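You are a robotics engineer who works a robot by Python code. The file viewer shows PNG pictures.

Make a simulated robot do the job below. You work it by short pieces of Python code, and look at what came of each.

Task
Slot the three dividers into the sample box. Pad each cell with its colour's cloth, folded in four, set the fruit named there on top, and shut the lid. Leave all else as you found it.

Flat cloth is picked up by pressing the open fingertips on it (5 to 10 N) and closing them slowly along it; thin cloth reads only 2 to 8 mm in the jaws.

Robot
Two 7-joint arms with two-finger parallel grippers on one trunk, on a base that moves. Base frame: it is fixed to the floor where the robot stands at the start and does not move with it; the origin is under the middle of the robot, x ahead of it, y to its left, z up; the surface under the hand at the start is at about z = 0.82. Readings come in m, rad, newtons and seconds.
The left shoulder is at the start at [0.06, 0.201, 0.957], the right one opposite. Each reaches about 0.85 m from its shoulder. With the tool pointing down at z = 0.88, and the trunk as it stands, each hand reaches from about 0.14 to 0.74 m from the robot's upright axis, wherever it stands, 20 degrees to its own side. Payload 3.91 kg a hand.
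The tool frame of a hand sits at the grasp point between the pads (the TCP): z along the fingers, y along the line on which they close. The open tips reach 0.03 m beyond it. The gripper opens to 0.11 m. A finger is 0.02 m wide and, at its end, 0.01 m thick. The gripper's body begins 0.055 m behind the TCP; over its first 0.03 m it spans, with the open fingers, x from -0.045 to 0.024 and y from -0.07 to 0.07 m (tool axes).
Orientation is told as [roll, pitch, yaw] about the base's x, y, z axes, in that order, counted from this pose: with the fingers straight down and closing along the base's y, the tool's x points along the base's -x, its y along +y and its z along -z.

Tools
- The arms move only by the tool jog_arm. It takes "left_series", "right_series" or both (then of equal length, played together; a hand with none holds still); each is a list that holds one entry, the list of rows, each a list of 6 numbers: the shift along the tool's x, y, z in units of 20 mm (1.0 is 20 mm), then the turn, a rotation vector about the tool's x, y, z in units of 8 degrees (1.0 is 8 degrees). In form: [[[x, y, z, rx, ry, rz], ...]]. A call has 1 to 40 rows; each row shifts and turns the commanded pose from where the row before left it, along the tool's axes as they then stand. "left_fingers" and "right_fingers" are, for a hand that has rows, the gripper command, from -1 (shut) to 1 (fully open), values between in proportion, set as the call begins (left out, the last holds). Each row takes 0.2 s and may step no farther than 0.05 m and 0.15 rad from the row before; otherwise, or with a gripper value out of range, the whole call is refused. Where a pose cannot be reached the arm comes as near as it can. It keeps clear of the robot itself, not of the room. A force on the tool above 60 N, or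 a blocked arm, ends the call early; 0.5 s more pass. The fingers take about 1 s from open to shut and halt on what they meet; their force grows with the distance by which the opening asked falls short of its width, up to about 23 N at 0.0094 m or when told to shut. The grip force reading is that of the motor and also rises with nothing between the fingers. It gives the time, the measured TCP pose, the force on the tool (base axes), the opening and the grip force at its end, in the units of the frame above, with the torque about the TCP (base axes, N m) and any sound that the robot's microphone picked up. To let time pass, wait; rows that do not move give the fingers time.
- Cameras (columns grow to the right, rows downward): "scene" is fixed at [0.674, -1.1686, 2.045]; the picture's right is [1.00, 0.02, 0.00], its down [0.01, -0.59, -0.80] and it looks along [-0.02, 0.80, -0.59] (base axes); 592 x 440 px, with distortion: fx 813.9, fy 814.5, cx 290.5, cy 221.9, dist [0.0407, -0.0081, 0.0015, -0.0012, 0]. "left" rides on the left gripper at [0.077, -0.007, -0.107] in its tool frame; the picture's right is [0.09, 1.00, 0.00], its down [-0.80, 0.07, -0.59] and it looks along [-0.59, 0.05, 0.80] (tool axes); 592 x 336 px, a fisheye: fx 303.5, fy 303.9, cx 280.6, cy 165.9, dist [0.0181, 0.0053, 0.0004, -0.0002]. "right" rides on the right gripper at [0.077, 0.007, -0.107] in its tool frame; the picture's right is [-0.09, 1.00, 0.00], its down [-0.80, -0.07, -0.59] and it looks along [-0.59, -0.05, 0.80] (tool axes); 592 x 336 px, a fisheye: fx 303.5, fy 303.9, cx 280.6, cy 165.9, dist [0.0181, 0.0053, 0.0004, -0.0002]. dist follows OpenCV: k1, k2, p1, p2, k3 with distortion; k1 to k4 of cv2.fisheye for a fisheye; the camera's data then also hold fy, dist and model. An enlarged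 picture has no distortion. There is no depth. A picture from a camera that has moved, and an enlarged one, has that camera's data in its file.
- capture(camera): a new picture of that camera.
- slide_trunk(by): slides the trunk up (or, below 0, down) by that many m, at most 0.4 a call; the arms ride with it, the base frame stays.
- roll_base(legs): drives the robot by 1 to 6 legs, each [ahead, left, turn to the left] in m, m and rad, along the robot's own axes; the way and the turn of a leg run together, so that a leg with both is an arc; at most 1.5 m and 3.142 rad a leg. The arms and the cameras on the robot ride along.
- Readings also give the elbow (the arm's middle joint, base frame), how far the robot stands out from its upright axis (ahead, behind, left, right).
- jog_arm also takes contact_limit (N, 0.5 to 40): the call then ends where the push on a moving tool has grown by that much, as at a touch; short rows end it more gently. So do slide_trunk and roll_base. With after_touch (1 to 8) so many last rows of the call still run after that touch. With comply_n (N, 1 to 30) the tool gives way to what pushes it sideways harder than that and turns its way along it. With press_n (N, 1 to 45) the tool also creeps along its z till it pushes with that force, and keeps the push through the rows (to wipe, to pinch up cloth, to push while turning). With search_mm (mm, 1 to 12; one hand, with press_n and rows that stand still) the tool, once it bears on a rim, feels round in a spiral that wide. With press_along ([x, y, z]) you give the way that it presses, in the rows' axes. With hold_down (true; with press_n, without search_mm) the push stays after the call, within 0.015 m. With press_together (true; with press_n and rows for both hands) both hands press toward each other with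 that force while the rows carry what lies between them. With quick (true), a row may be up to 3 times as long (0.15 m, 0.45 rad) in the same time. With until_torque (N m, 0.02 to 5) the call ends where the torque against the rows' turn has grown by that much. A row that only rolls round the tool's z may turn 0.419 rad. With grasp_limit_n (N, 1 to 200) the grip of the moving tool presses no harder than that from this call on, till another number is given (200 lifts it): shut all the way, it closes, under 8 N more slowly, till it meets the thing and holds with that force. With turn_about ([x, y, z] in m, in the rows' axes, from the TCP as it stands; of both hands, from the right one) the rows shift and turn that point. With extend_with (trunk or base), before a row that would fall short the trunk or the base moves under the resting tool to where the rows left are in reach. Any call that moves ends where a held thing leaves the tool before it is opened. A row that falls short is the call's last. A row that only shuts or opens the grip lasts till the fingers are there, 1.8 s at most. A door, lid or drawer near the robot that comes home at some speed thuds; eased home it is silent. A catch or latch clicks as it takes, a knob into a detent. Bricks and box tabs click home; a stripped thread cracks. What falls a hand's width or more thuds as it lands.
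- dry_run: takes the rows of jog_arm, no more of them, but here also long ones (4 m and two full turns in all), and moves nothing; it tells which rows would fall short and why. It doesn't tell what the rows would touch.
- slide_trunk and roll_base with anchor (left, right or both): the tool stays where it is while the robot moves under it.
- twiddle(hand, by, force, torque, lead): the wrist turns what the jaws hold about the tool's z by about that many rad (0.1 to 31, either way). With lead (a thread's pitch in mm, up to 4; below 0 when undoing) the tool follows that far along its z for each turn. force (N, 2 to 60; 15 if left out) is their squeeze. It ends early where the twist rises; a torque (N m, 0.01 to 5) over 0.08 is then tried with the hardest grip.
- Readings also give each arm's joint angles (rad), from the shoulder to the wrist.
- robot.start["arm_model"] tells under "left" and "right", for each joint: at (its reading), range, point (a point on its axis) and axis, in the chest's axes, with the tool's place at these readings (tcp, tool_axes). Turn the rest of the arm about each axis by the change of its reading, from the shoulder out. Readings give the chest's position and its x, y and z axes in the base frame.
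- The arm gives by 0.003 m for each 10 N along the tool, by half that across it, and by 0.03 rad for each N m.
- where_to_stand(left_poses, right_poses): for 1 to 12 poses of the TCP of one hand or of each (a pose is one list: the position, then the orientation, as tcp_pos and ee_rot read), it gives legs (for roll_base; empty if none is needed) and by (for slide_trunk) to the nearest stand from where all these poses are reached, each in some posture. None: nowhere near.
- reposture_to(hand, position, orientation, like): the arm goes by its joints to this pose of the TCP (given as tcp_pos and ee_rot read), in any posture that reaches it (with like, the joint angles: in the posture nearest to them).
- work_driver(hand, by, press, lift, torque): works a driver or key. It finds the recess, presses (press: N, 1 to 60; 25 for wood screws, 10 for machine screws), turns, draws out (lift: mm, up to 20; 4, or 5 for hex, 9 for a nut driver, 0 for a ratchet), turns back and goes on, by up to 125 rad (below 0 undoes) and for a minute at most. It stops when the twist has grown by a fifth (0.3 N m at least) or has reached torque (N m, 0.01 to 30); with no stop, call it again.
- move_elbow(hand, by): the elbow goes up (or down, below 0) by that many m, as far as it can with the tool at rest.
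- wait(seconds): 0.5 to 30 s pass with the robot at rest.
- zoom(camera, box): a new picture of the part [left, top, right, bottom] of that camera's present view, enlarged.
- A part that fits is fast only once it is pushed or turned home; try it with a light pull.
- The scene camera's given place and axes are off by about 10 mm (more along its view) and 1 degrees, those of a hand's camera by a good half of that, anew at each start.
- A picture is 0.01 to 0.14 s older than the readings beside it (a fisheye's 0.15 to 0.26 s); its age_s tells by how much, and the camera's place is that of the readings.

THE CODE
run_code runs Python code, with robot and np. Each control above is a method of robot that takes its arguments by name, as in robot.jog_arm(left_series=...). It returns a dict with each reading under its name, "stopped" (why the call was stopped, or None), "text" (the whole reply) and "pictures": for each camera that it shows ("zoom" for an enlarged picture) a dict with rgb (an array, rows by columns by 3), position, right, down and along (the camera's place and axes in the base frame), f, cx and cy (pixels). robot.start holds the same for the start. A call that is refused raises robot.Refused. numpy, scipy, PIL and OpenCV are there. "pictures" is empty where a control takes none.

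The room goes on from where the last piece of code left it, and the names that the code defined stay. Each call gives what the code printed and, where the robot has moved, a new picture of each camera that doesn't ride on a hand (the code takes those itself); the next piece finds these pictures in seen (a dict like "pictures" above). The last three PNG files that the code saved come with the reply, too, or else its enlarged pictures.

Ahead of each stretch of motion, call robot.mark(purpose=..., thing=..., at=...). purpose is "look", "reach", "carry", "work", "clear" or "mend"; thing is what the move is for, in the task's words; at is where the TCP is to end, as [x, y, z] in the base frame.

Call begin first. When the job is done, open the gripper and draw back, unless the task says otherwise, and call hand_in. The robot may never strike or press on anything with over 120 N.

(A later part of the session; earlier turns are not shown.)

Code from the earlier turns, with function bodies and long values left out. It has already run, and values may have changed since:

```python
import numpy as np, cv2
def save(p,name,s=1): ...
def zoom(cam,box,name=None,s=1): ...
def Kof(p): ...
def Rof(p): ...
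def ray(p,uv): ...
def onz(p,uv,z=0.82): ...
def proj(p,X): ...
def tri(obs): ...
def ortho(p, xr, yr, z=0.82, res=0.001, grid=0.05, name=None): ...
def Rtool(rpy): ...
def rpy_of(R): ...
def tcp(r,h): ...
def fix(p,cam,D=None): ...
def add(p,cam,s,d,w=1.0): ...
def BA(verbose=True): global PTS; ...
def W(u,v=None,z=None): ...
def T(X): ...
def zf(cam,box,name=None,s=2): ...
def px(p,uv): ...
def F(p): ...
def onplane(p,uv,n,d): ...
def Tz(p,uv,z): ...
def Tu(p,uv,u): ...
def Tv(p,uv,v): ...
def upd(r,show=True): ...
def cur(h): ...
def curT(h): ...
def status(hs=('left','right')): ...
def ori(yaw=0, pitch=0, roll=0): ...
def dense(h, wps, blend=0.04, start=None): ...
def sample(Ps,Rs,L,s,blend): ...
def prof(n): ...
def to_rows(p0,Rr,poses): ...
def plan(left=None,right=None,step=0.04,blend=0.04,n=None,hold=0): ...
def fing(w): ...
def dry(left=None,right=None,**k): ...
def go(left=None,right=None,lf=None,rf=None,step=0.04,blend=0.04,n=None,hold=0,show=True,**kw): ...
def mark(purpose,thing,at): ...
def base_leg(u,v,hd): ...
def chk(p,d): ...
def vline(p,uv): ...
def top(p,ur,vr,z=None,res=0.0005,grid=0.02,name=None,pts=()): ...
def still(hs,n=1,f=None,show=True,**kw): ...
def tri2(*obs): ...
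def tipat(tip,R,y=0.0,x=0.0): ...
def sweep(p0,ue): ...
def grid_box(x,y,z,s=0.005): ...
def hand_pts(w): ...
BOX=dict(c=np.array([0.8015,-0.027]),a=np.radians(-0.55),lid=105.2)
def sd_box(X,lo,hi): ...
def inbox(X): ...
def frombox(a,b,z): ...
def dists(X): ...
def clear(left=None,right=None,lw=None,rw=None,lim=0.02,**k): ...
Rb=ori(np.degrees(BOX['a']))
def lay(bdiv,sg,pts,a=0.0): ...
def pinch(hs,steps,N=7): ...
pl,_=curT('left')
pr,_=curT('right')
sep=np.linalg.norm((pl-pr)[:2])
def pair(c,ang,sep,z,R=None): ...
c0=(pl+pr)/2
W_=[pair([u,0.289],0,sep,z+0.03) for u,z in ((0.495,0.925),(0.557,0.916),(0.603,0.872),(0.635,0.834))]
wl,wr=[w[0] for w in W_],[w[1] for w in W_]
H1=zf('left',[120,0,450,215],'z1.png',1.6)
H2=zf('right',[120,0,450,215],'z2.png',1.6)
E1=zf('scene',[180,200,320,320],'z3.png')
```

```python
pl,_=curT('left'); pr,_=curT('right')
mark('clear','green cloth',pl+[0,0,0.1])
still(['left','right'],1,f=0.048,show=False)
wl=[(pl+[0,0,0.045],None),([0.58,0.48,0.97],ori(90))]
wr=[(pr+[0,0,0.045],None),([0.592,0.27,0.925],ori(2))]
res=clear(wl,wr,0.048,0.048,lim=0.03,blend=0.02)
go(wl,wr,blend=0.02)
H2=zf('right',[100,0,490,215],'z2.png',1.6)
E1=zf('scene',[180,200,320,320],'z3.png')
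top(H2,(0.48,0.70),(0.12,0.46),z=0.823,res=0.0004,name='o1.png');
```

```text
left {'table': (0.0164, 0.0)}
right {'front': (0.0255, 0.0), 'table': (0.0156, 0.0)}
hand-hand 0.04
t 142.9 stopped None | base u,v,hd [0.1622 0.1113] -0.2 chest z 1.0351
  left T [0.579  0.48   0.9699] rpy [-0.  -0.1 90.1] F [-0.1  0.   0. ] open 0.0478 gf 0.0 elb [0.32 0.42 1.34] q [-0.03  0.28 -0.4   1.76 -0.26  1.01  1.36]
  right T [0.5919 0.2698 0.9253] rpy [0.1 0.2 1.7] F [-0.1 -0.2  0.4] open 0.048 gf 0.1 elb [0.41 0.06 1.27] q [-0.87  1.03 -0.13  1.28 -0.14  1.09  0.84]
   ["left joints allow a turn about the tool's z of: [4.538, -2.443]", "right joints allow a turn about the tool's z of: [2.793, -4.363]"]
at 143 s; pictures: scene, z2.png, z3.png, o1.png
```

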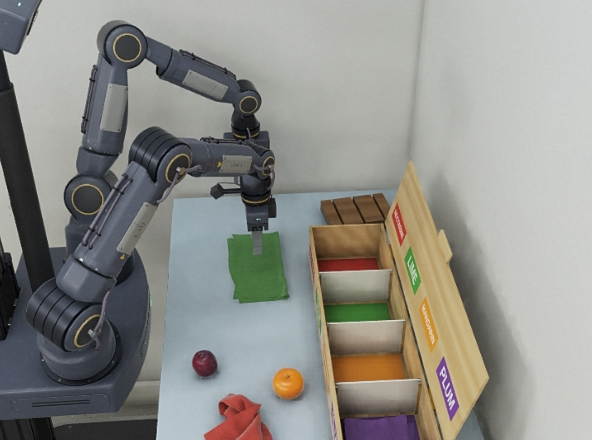

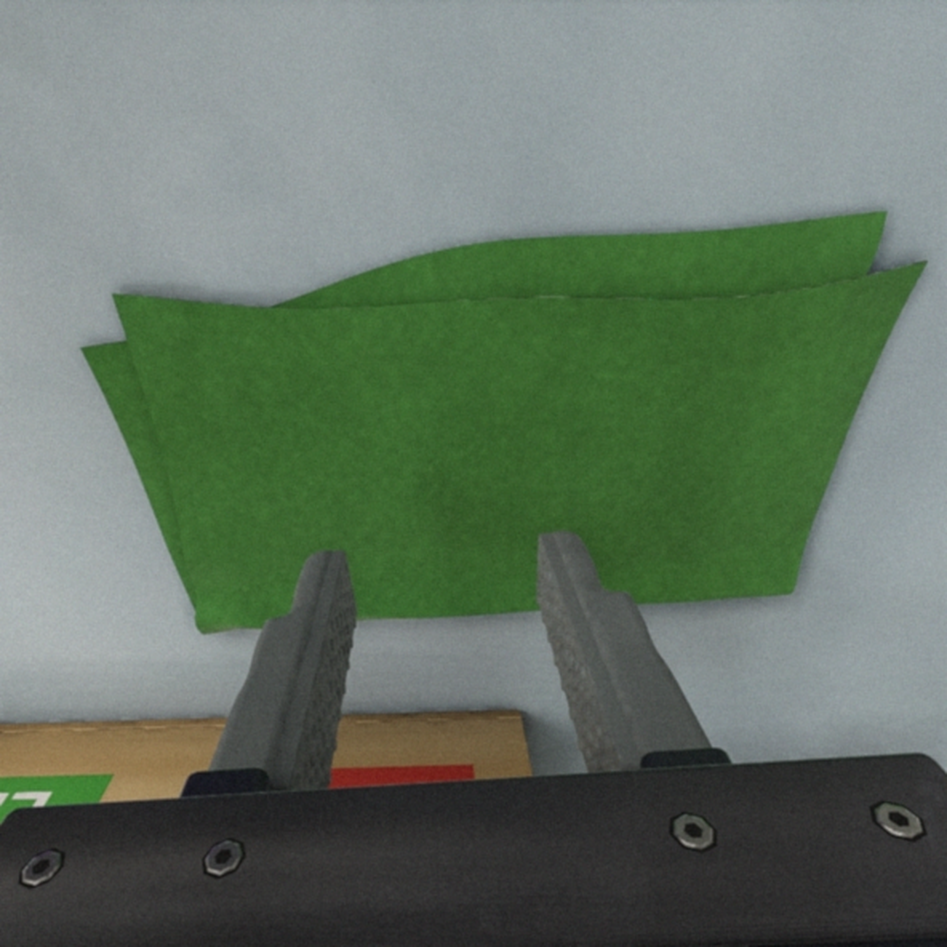

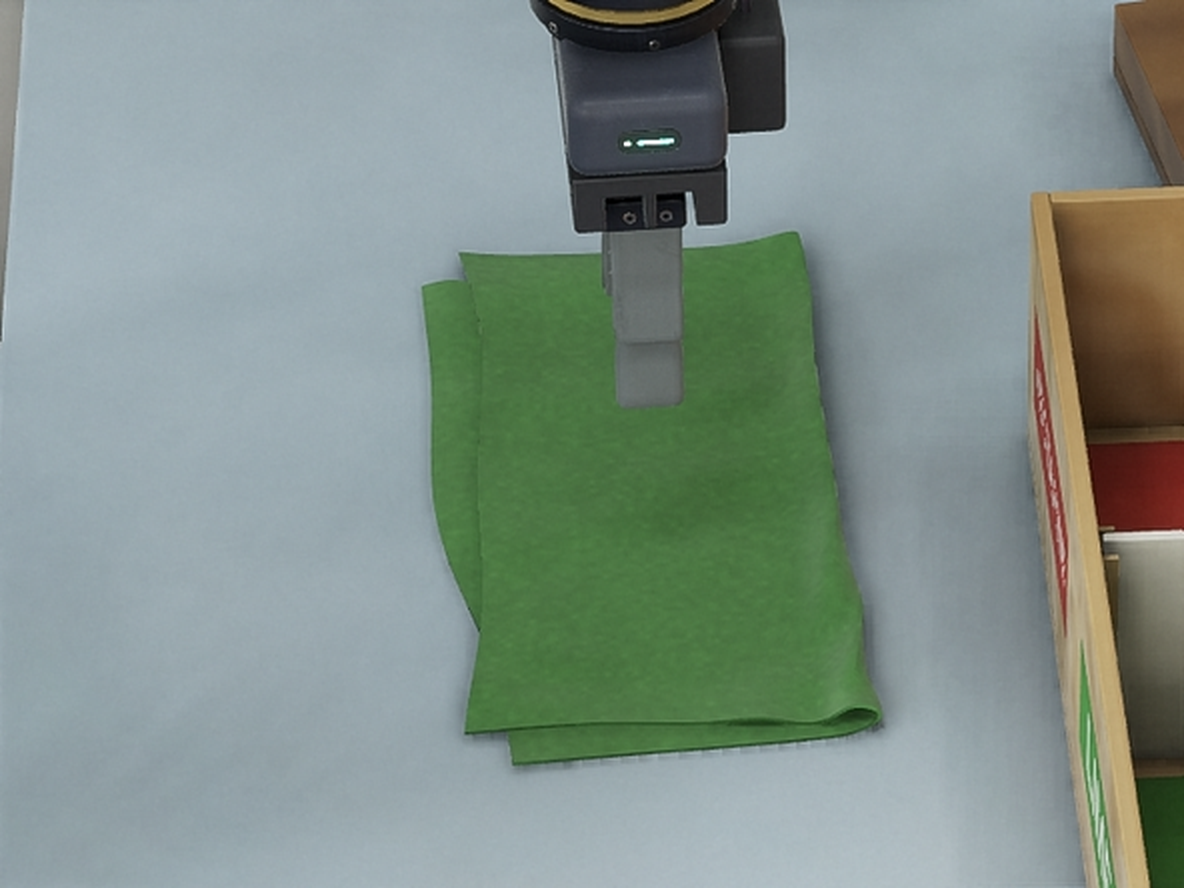

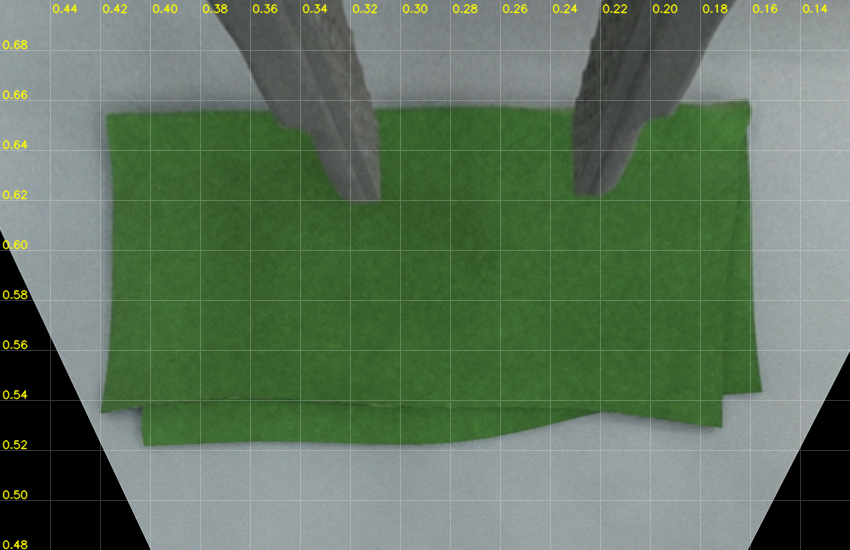

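```python
g=np.array([0.591,0.2878,0.856])
mark('reach','green cloth',g)
go(right=[(g+[0,0,0.025],ori(0.5)),(g,ori(0.5))],rf=0.05,step=0.025,blend=0.015,show=False)
mark('work','green cloth',g)
r=still(['right'],3,press_n=8,show=False); print(r['right_tcp_pos'],r['right_force'])
for f in (0.035,0.02,0.0): r=still(['right'],1,f=f,press_n=8,show=False)
status(['right'])
H2=zf('right',[100,0,480,215],'z2.png',1.6)
E1=zf('scene',[180,200,320,320],'z3.png')
```

```text
[0.56, 0.3457, 0.852] [-0.3, -0.3, 8.7]
t 152.9 stopped None | base u,v,hd [0.1622 0.1113] -0.2 chest z 1.0352
  right T [0.5919 0.2887 0.8521] rpy [ 0.3 -0.5  0.8] F [-0.3  0.9  8. ] open 0.0037 gf 7.3 elb [0.43 0.09 1.24] q [-0.86  1.18 -0.14  1.26 -0.14  0.95  0.88]
   ["right joints allow a turn about the tool's z of: [2.793, -4.363]"]
at 153 s; pictures: scene, z2.png, z3.png
```

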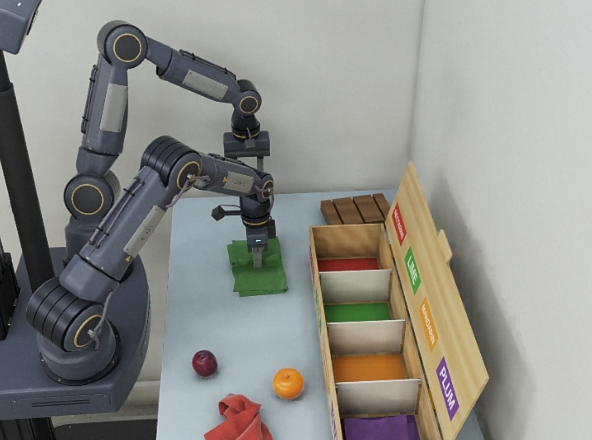

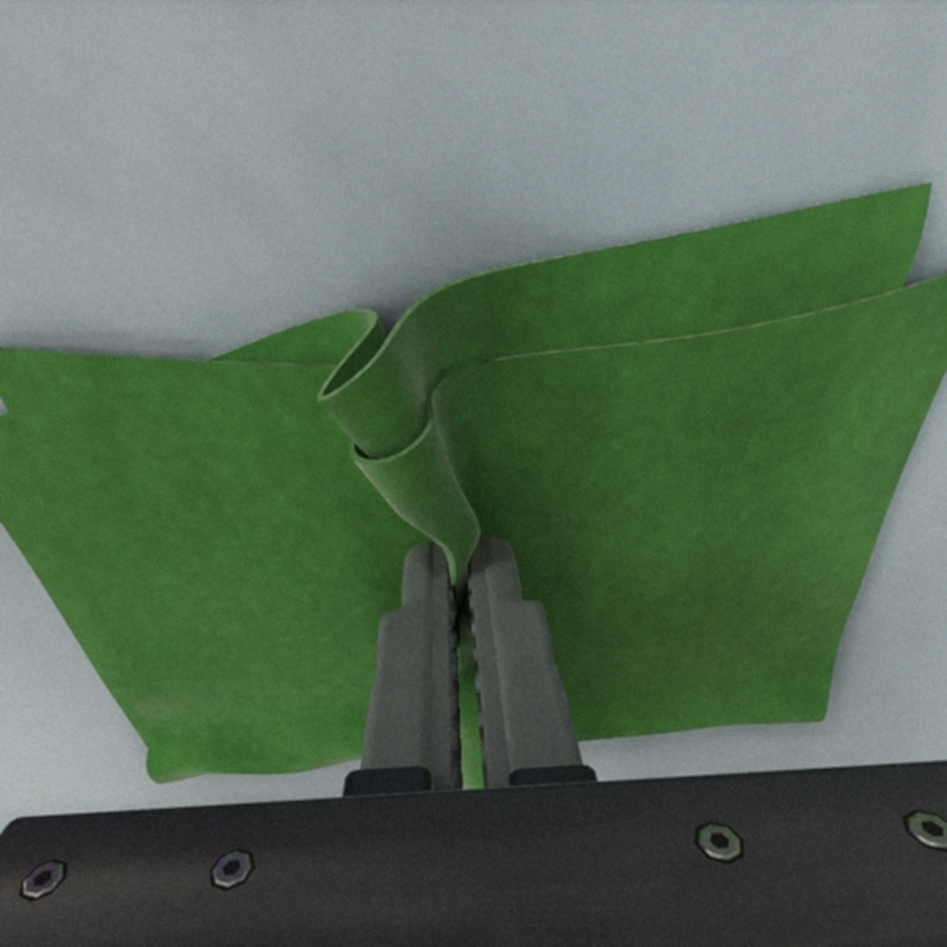

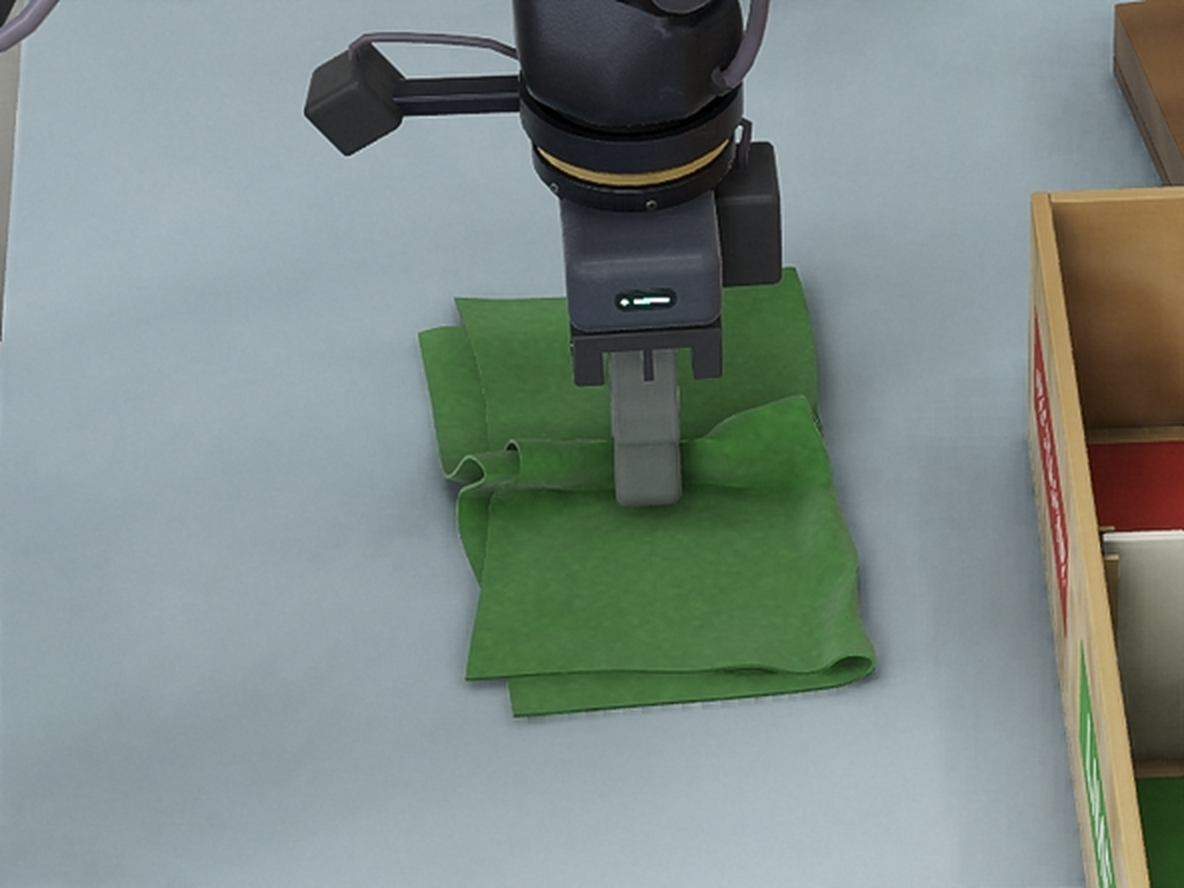

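```python
p,R=curT('right')
mark('carry','green cloth',frombox(0,0.12,0.87))
wr=[([p[0],p[1],0.97],None),([0.60,0.17,1.06],Rb),([0.63,0.05,1.078],Rb)]
dry(right=wr,step=0.028)
go(right=wr,step=0.028,blend=0.03)
H2=zf('right',[150,0,450,215],'z2.png',1.6)
E1=zf('scene',[210,190,340,340],'z3.png')
```

```text
16 rows: every row is in reach
t 157.2 stopped None | base u,v,hd [0.1622 0.1113] -0.2 chest z 1.0351
  left T [0.5791 0.4796 0.9699] rpy [-0.  -0.1 90.1] F [ 0.1 -0.1 -0.2] open 0.0478 gf 0.0 elb [0.32 0.42 1.34] q [-0.03  0.28 -0.4   1.76 -0.26  1.01  1.36]
  right T [0.6305 0.0499 1.0741] rpy [-0.2  0.2 -0.7] F [-0.1  0.  -0.2] open 0.0035 gf 7.0 elb [ 0.36 -0.1   1.34] q [-0.64  0.53 -0.22  1.42 -0.21  1.36  0.51]
   ["right joints allow a turn about the tool's z of: [3.491, -3.84]"]
at 158 s; pictures: scene, z2.png, z3.png
```

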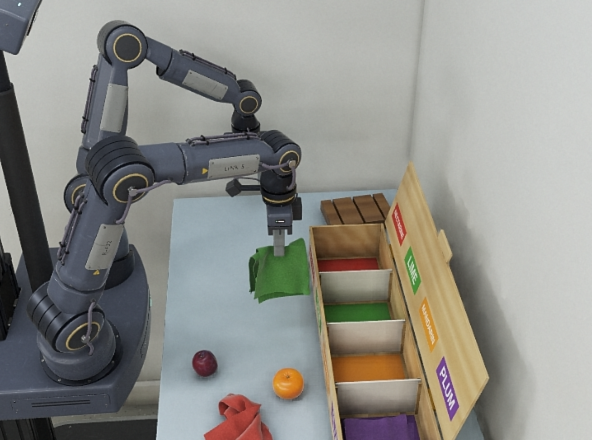

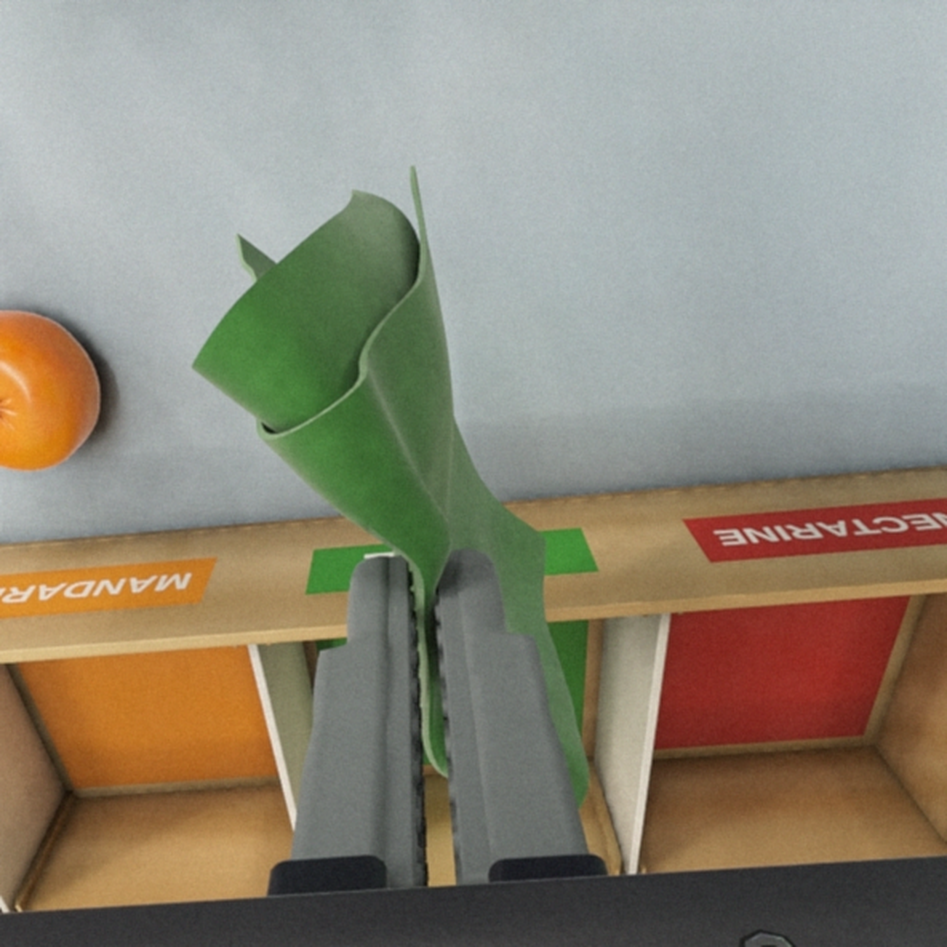

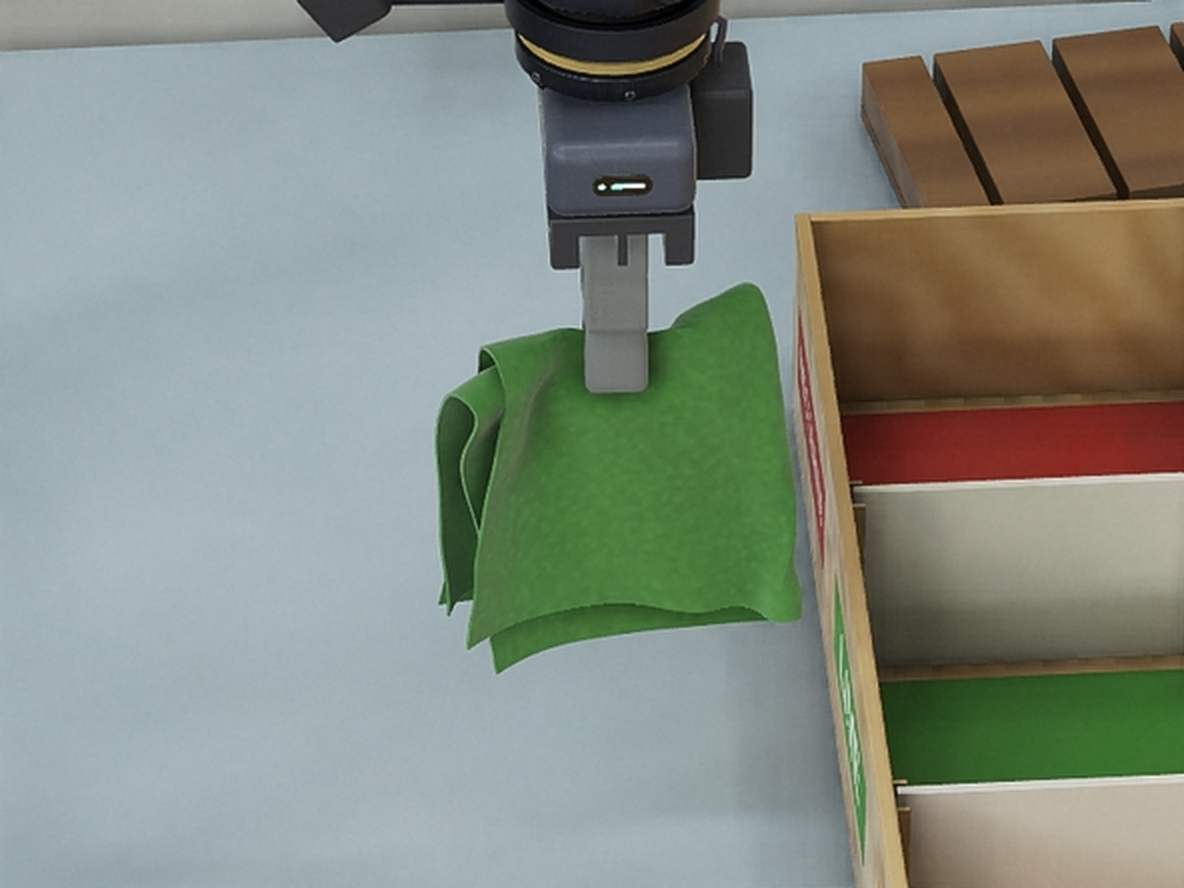

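```python
ya=90+np.degrees(BOX['a'])
def layF(b,pts,yaw=None,sg=-1):
    yaw=ya if yaw is None else yaw
    return [tipat(frombox(-0.082+dv,b,z),ori(yaw,0,sg*ro)) for dv,z,ro in pts]
bG=0.0825
wr=layF(bG,[(-0.085,1.042,0),(-0.035,0.992,0),(0.012,0.95,3),(0.058,0.882,6)])
w2=layF(bG,[(0.088,0.856,9),(0.122,0.841,10)])
dry(right=wr+w2,step=0.028,blend=0.02); res=clear(right=wr+w2,rw=0.035,blend=0.02)
if min(v[0] for v in res['right'].values())>0.004:
    go(right=wr,step=0.03,blend=0.02)
    H2=zf('right',[150,0,470,215],'z2.png',1.6)
    E1=zf('scene',[290,250,430,370],'z3.png')
```

```text
29 rows: every row is in reach
right {'front': (0.0042, 0.82), 'back': (0.0144, 0.99), 'lid': (0.0136, 0.99), 'table': (0.0161, 0.99)}
hand-hand 0.267
t 163.2 stopped None | base u,v,hd [0.1622 0.1113] -0.2 chest z 1.0351
  left T [0.579  0.4797 0.97  ] rpy [-0.  -0.1 90.1] F [ 0.   0.  -0.2] open 0.0478 gf 0.0 elb [0.32 0.42 1.34] q [-0.03  0.28 -0.4   1.77 -0.26  1.01  1.36]
  right T [0.7759 0.0558 0.9123] rpy [-5.9  0.1 89.1] F [ 0.2 -0.   0.1] open 0.0035 gf 7.4 elb [ 0.5  -0.08  1.23] q [-0.28  1.    0.04  1.1  -0.46  1.09 -1.05]
   ["right joints allow a turn about the tool's z of: [4.712, -2.094]"]
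at 163 s; pictures: scene, z2.png, z3.png
```

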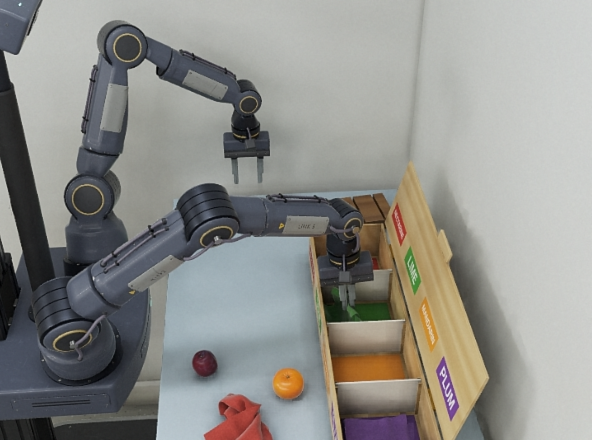

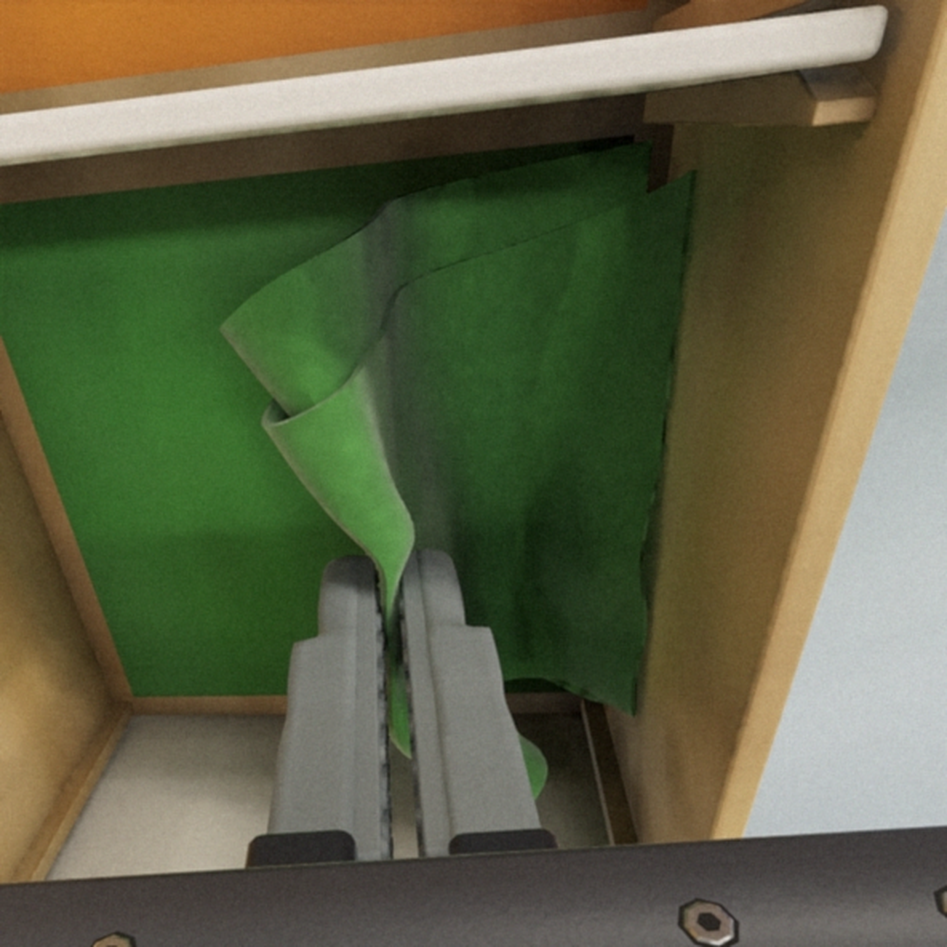

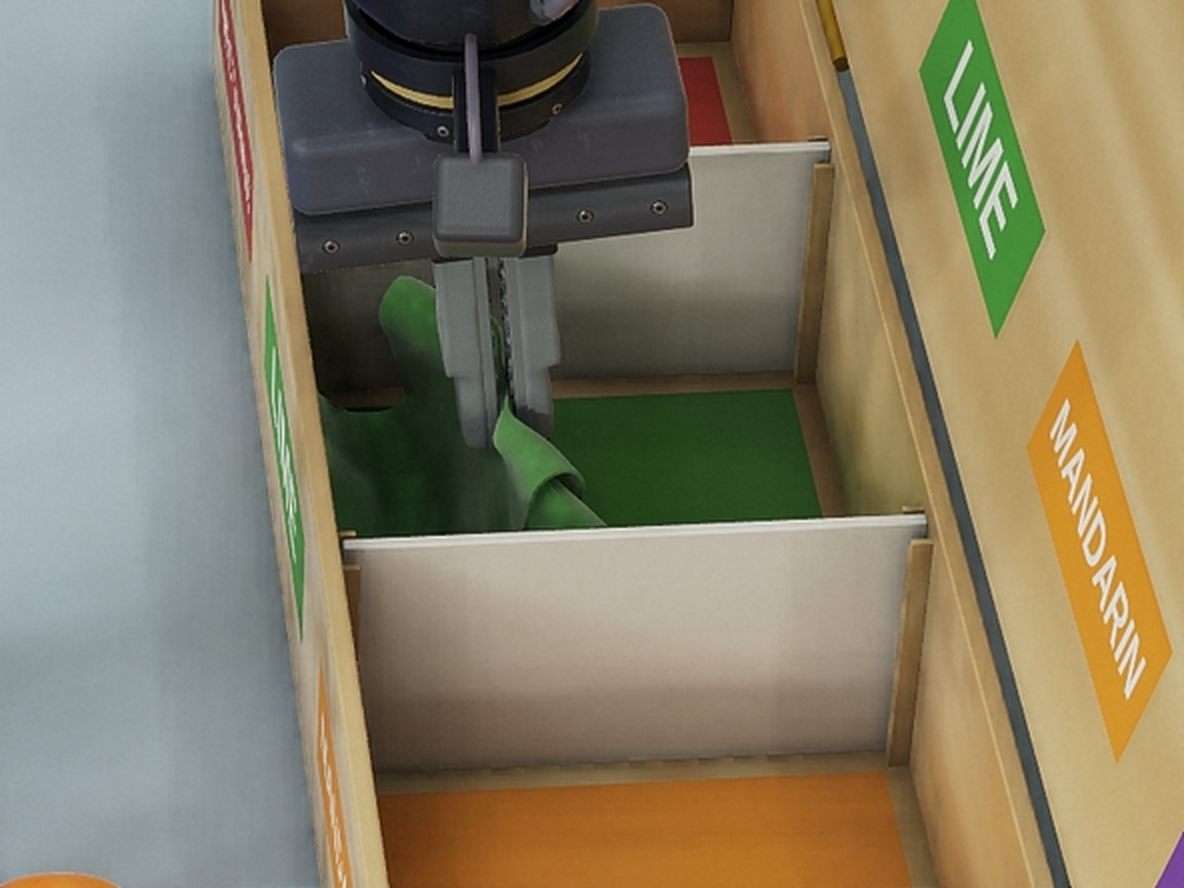

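```python
w2=layF(bG+0.002,[(0.090,0.858,8),(0.124,0.841,10)])
res=clear(right=w2,rw=0.004,blend=0.02)
go(right=w2,step=0.016,blend=0.02)
H2=zf('right',[150,0,470,215],'z2.png',1.6)
E1=zf('scene',[290,250,430,370],'z3.png')
```

```text
right {'back': (0.0156, 0.93), 'lid': (0.0117, 0.93), 'table': (0.0188, 0.93)}
hand-hand 0.296
t 165.0 stopped None | base u,v,hd [0.1622 0.1113] -0.2 chest z 1.0352
  left T [0.579  0.4798 0.9699] rpy [-0.  -0.1 90.1] F [ 0.   0.  -0.3] open 0.0478 gf 0.1 elb [0.32 0.42 1.34] q [-0.03  0.28 -0.4   1.77 -0.26  1.01  1.36]
  right T [0.8403 0.0575 0.87  ] rpy [-9.9  0.  89.4] F [-0.1 -0.2  0.2] open 0.0035 gf 6.6 elb [ 0.53 -0.06  1.17] q [-0.24  1.21  0.04  0.8  -0.48  1.09 -1.12]
   ["right joints allow a turn about the tool's z of: [4.538, -1.92]"]
at 165 s; pictures: scene, z2.png, z3.png
```

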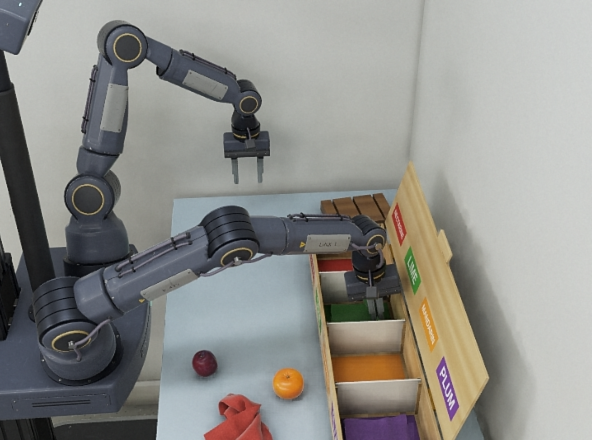

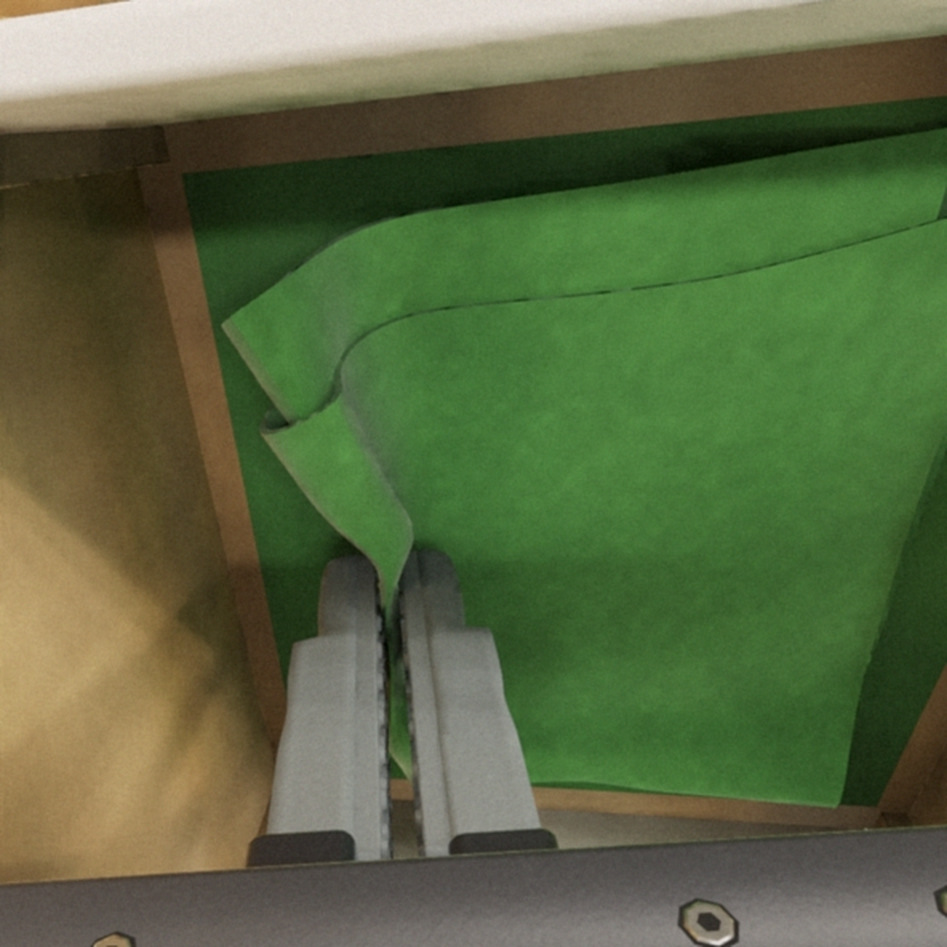

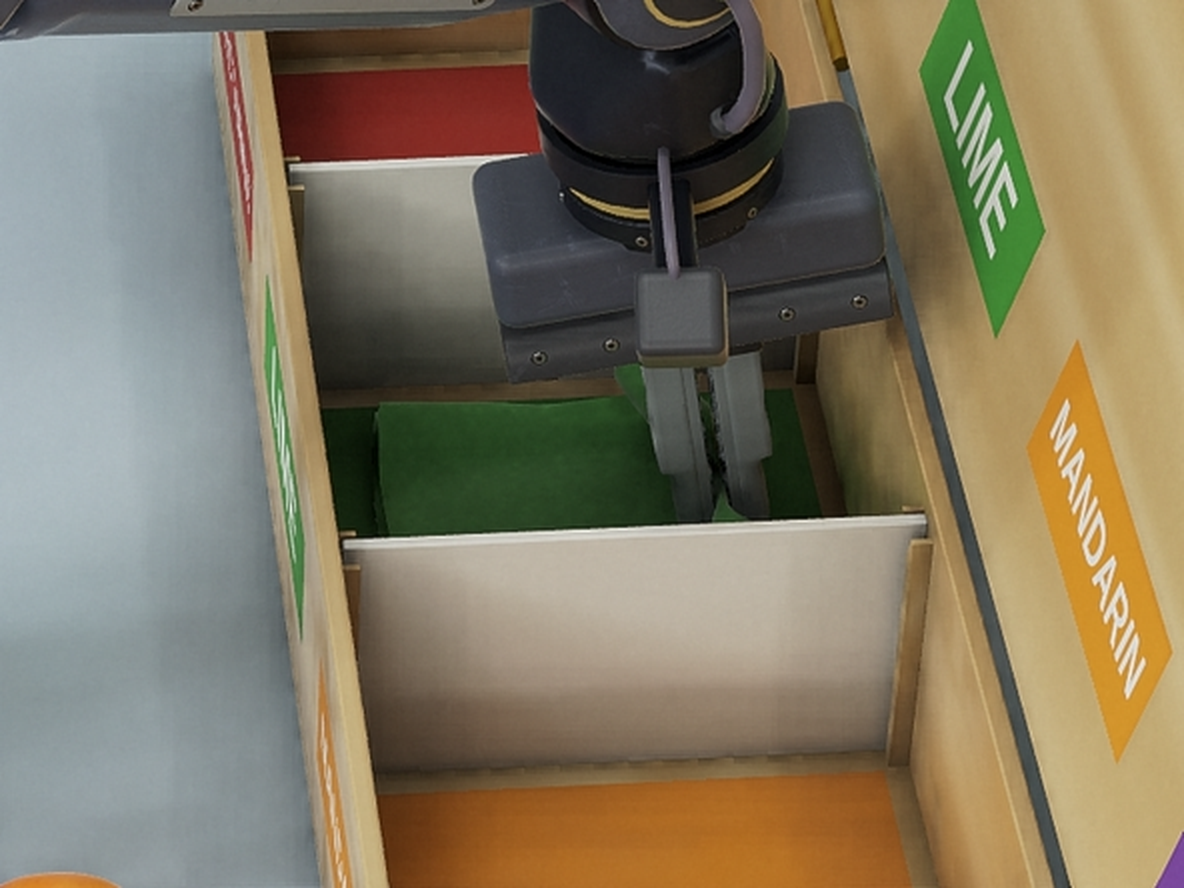

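```python
p,R=curT('right')
wr=[(p+[-0.002,0,0.045],None),(p+[-0.04,0,0.11],ori(ya))]
res=clear(right=wr,rw=0.036,blend=0.02)
mark('clear','green cloth',wr[-1][0])
still(['right'],1,f=0.036,show=False)
go(right=wr,step=0.025,blend=0.02)
H2=zf('right',[150,0,470,215],'z2.png',1.6)
E1=zf('scene',[300,270,410,350],'z3.png')
```

```text
right {'back': (0.0121, 0.0), 'lid': (0.0121, 0.0), 'table': (0.0176, 0.0)}
hand-hand 0.314
t 167.8 stopped None | base u,v,hd [0.1622 0.1113] -0.2 chest z 1.0351
  left T [0.5789 0.4797 0.97  ] rpy [-0.  -0.1 90.1] F [-0.2  0.  -0.3] open 0.0478 gf 0.0 elb [0.32 0.42 1.34] q [-0.03  0.28 -0.4   1.77 -0.26  1.01  1.36]
  right T [0.8    0.0584 0.9809] rpy [-0.   0.1 89.5] F [0.1 0.2 0.2] open 0.0355 gf 0.0 elb [ 0.51 -0.06  1.21] q [-0.3   1.09  0.08  0.7  -0.4   1.49 -1.17]
   ["right joints allow a turn about the tool's z of: [4.363, -1.92]"]
at 168 s; pictures: scene, z2.png, z3.png
```

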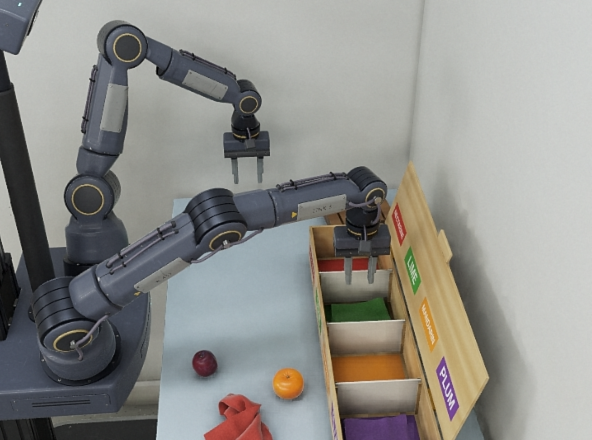

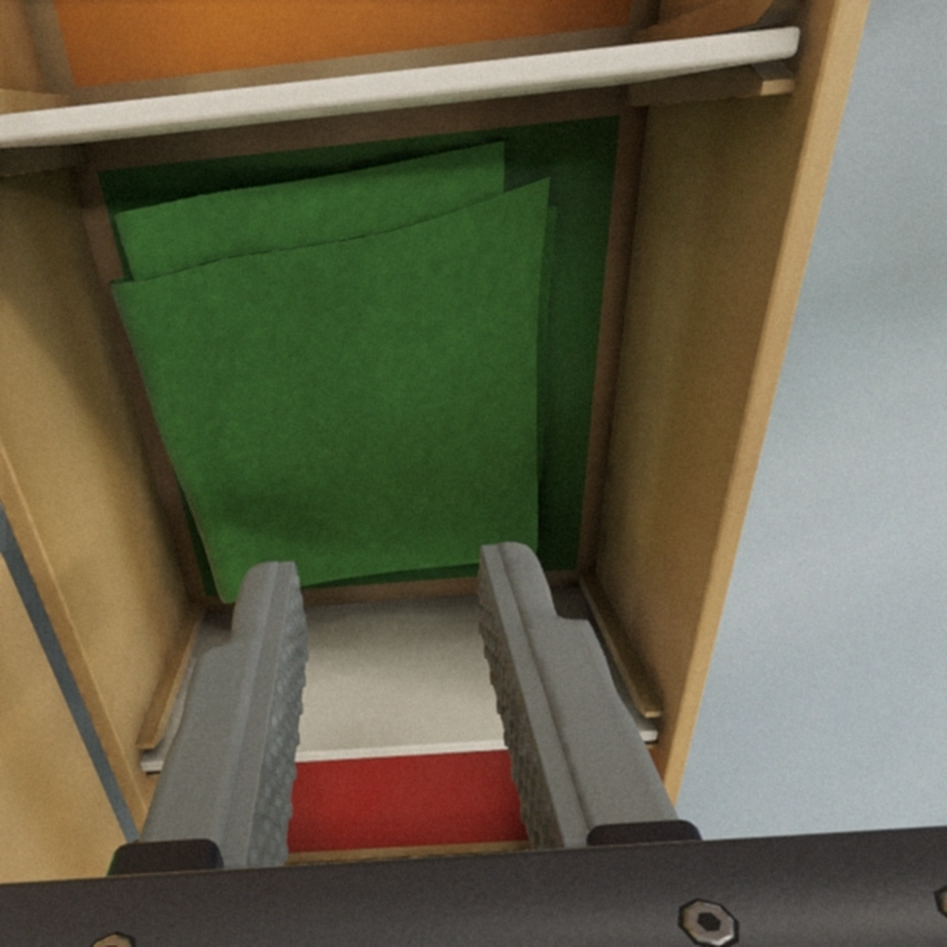

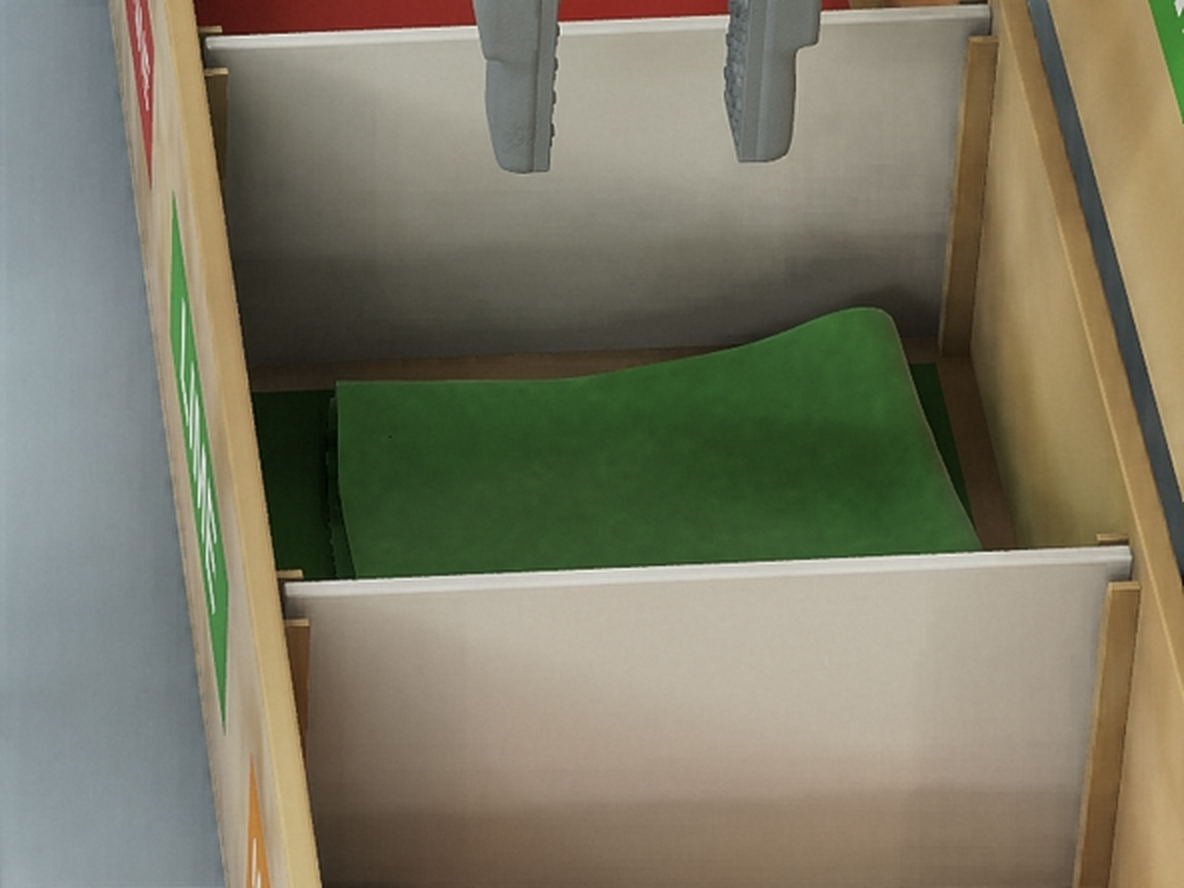

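```python
E0=zf('scene',[195,385,285,440],'z3.png')
wr=[([0.66,-0.08,0.995],ori(40)),([0.54,-0.215,0.975],ori(0))]
res=clear(right=wr,rw=0.04)
mark('reach','red cloth',[0.48,-0.22,0.852])
go(right=wr,rf=0.04)
H1=zf('right',[130,0,420,200],'z1.png',1.8)
H2=zf('right',[0,0,200,220],'z2.png',1.6)
```

```text
right {}
hand-hand 0.322
t 170.9 stopped None | base u,v,hd [0.1622 0.1113] -0.2 chest z 1.0351
  left T [0.579  0.479  0.9702] rpy [ 0.  -0.2 90.1] F [-0.1 -0.1 -0.3] open 0.0478 gf 0.0 elb [0.32 0.42 1.34] q [-0.03  0.28 -0.4   1.76 -0.26  1.01  1.36]
  right T [ 0.5392 -0.2151  0.9739] rpy [ 0.1 -0.1 -0.3] F [0.  0.  0.1] open 0.0395 gf 0.1 elb [ 0.28 -0.2   1.35] q [-0.1   0.16 -0.35  1.95 -0.34  0.99 -0.06]
   ["right joints allow a turn about the tool's z of: [3.142, -2.967]"]
at 171 s; pictures: scene, z3.png, z1.png, z2.png
```

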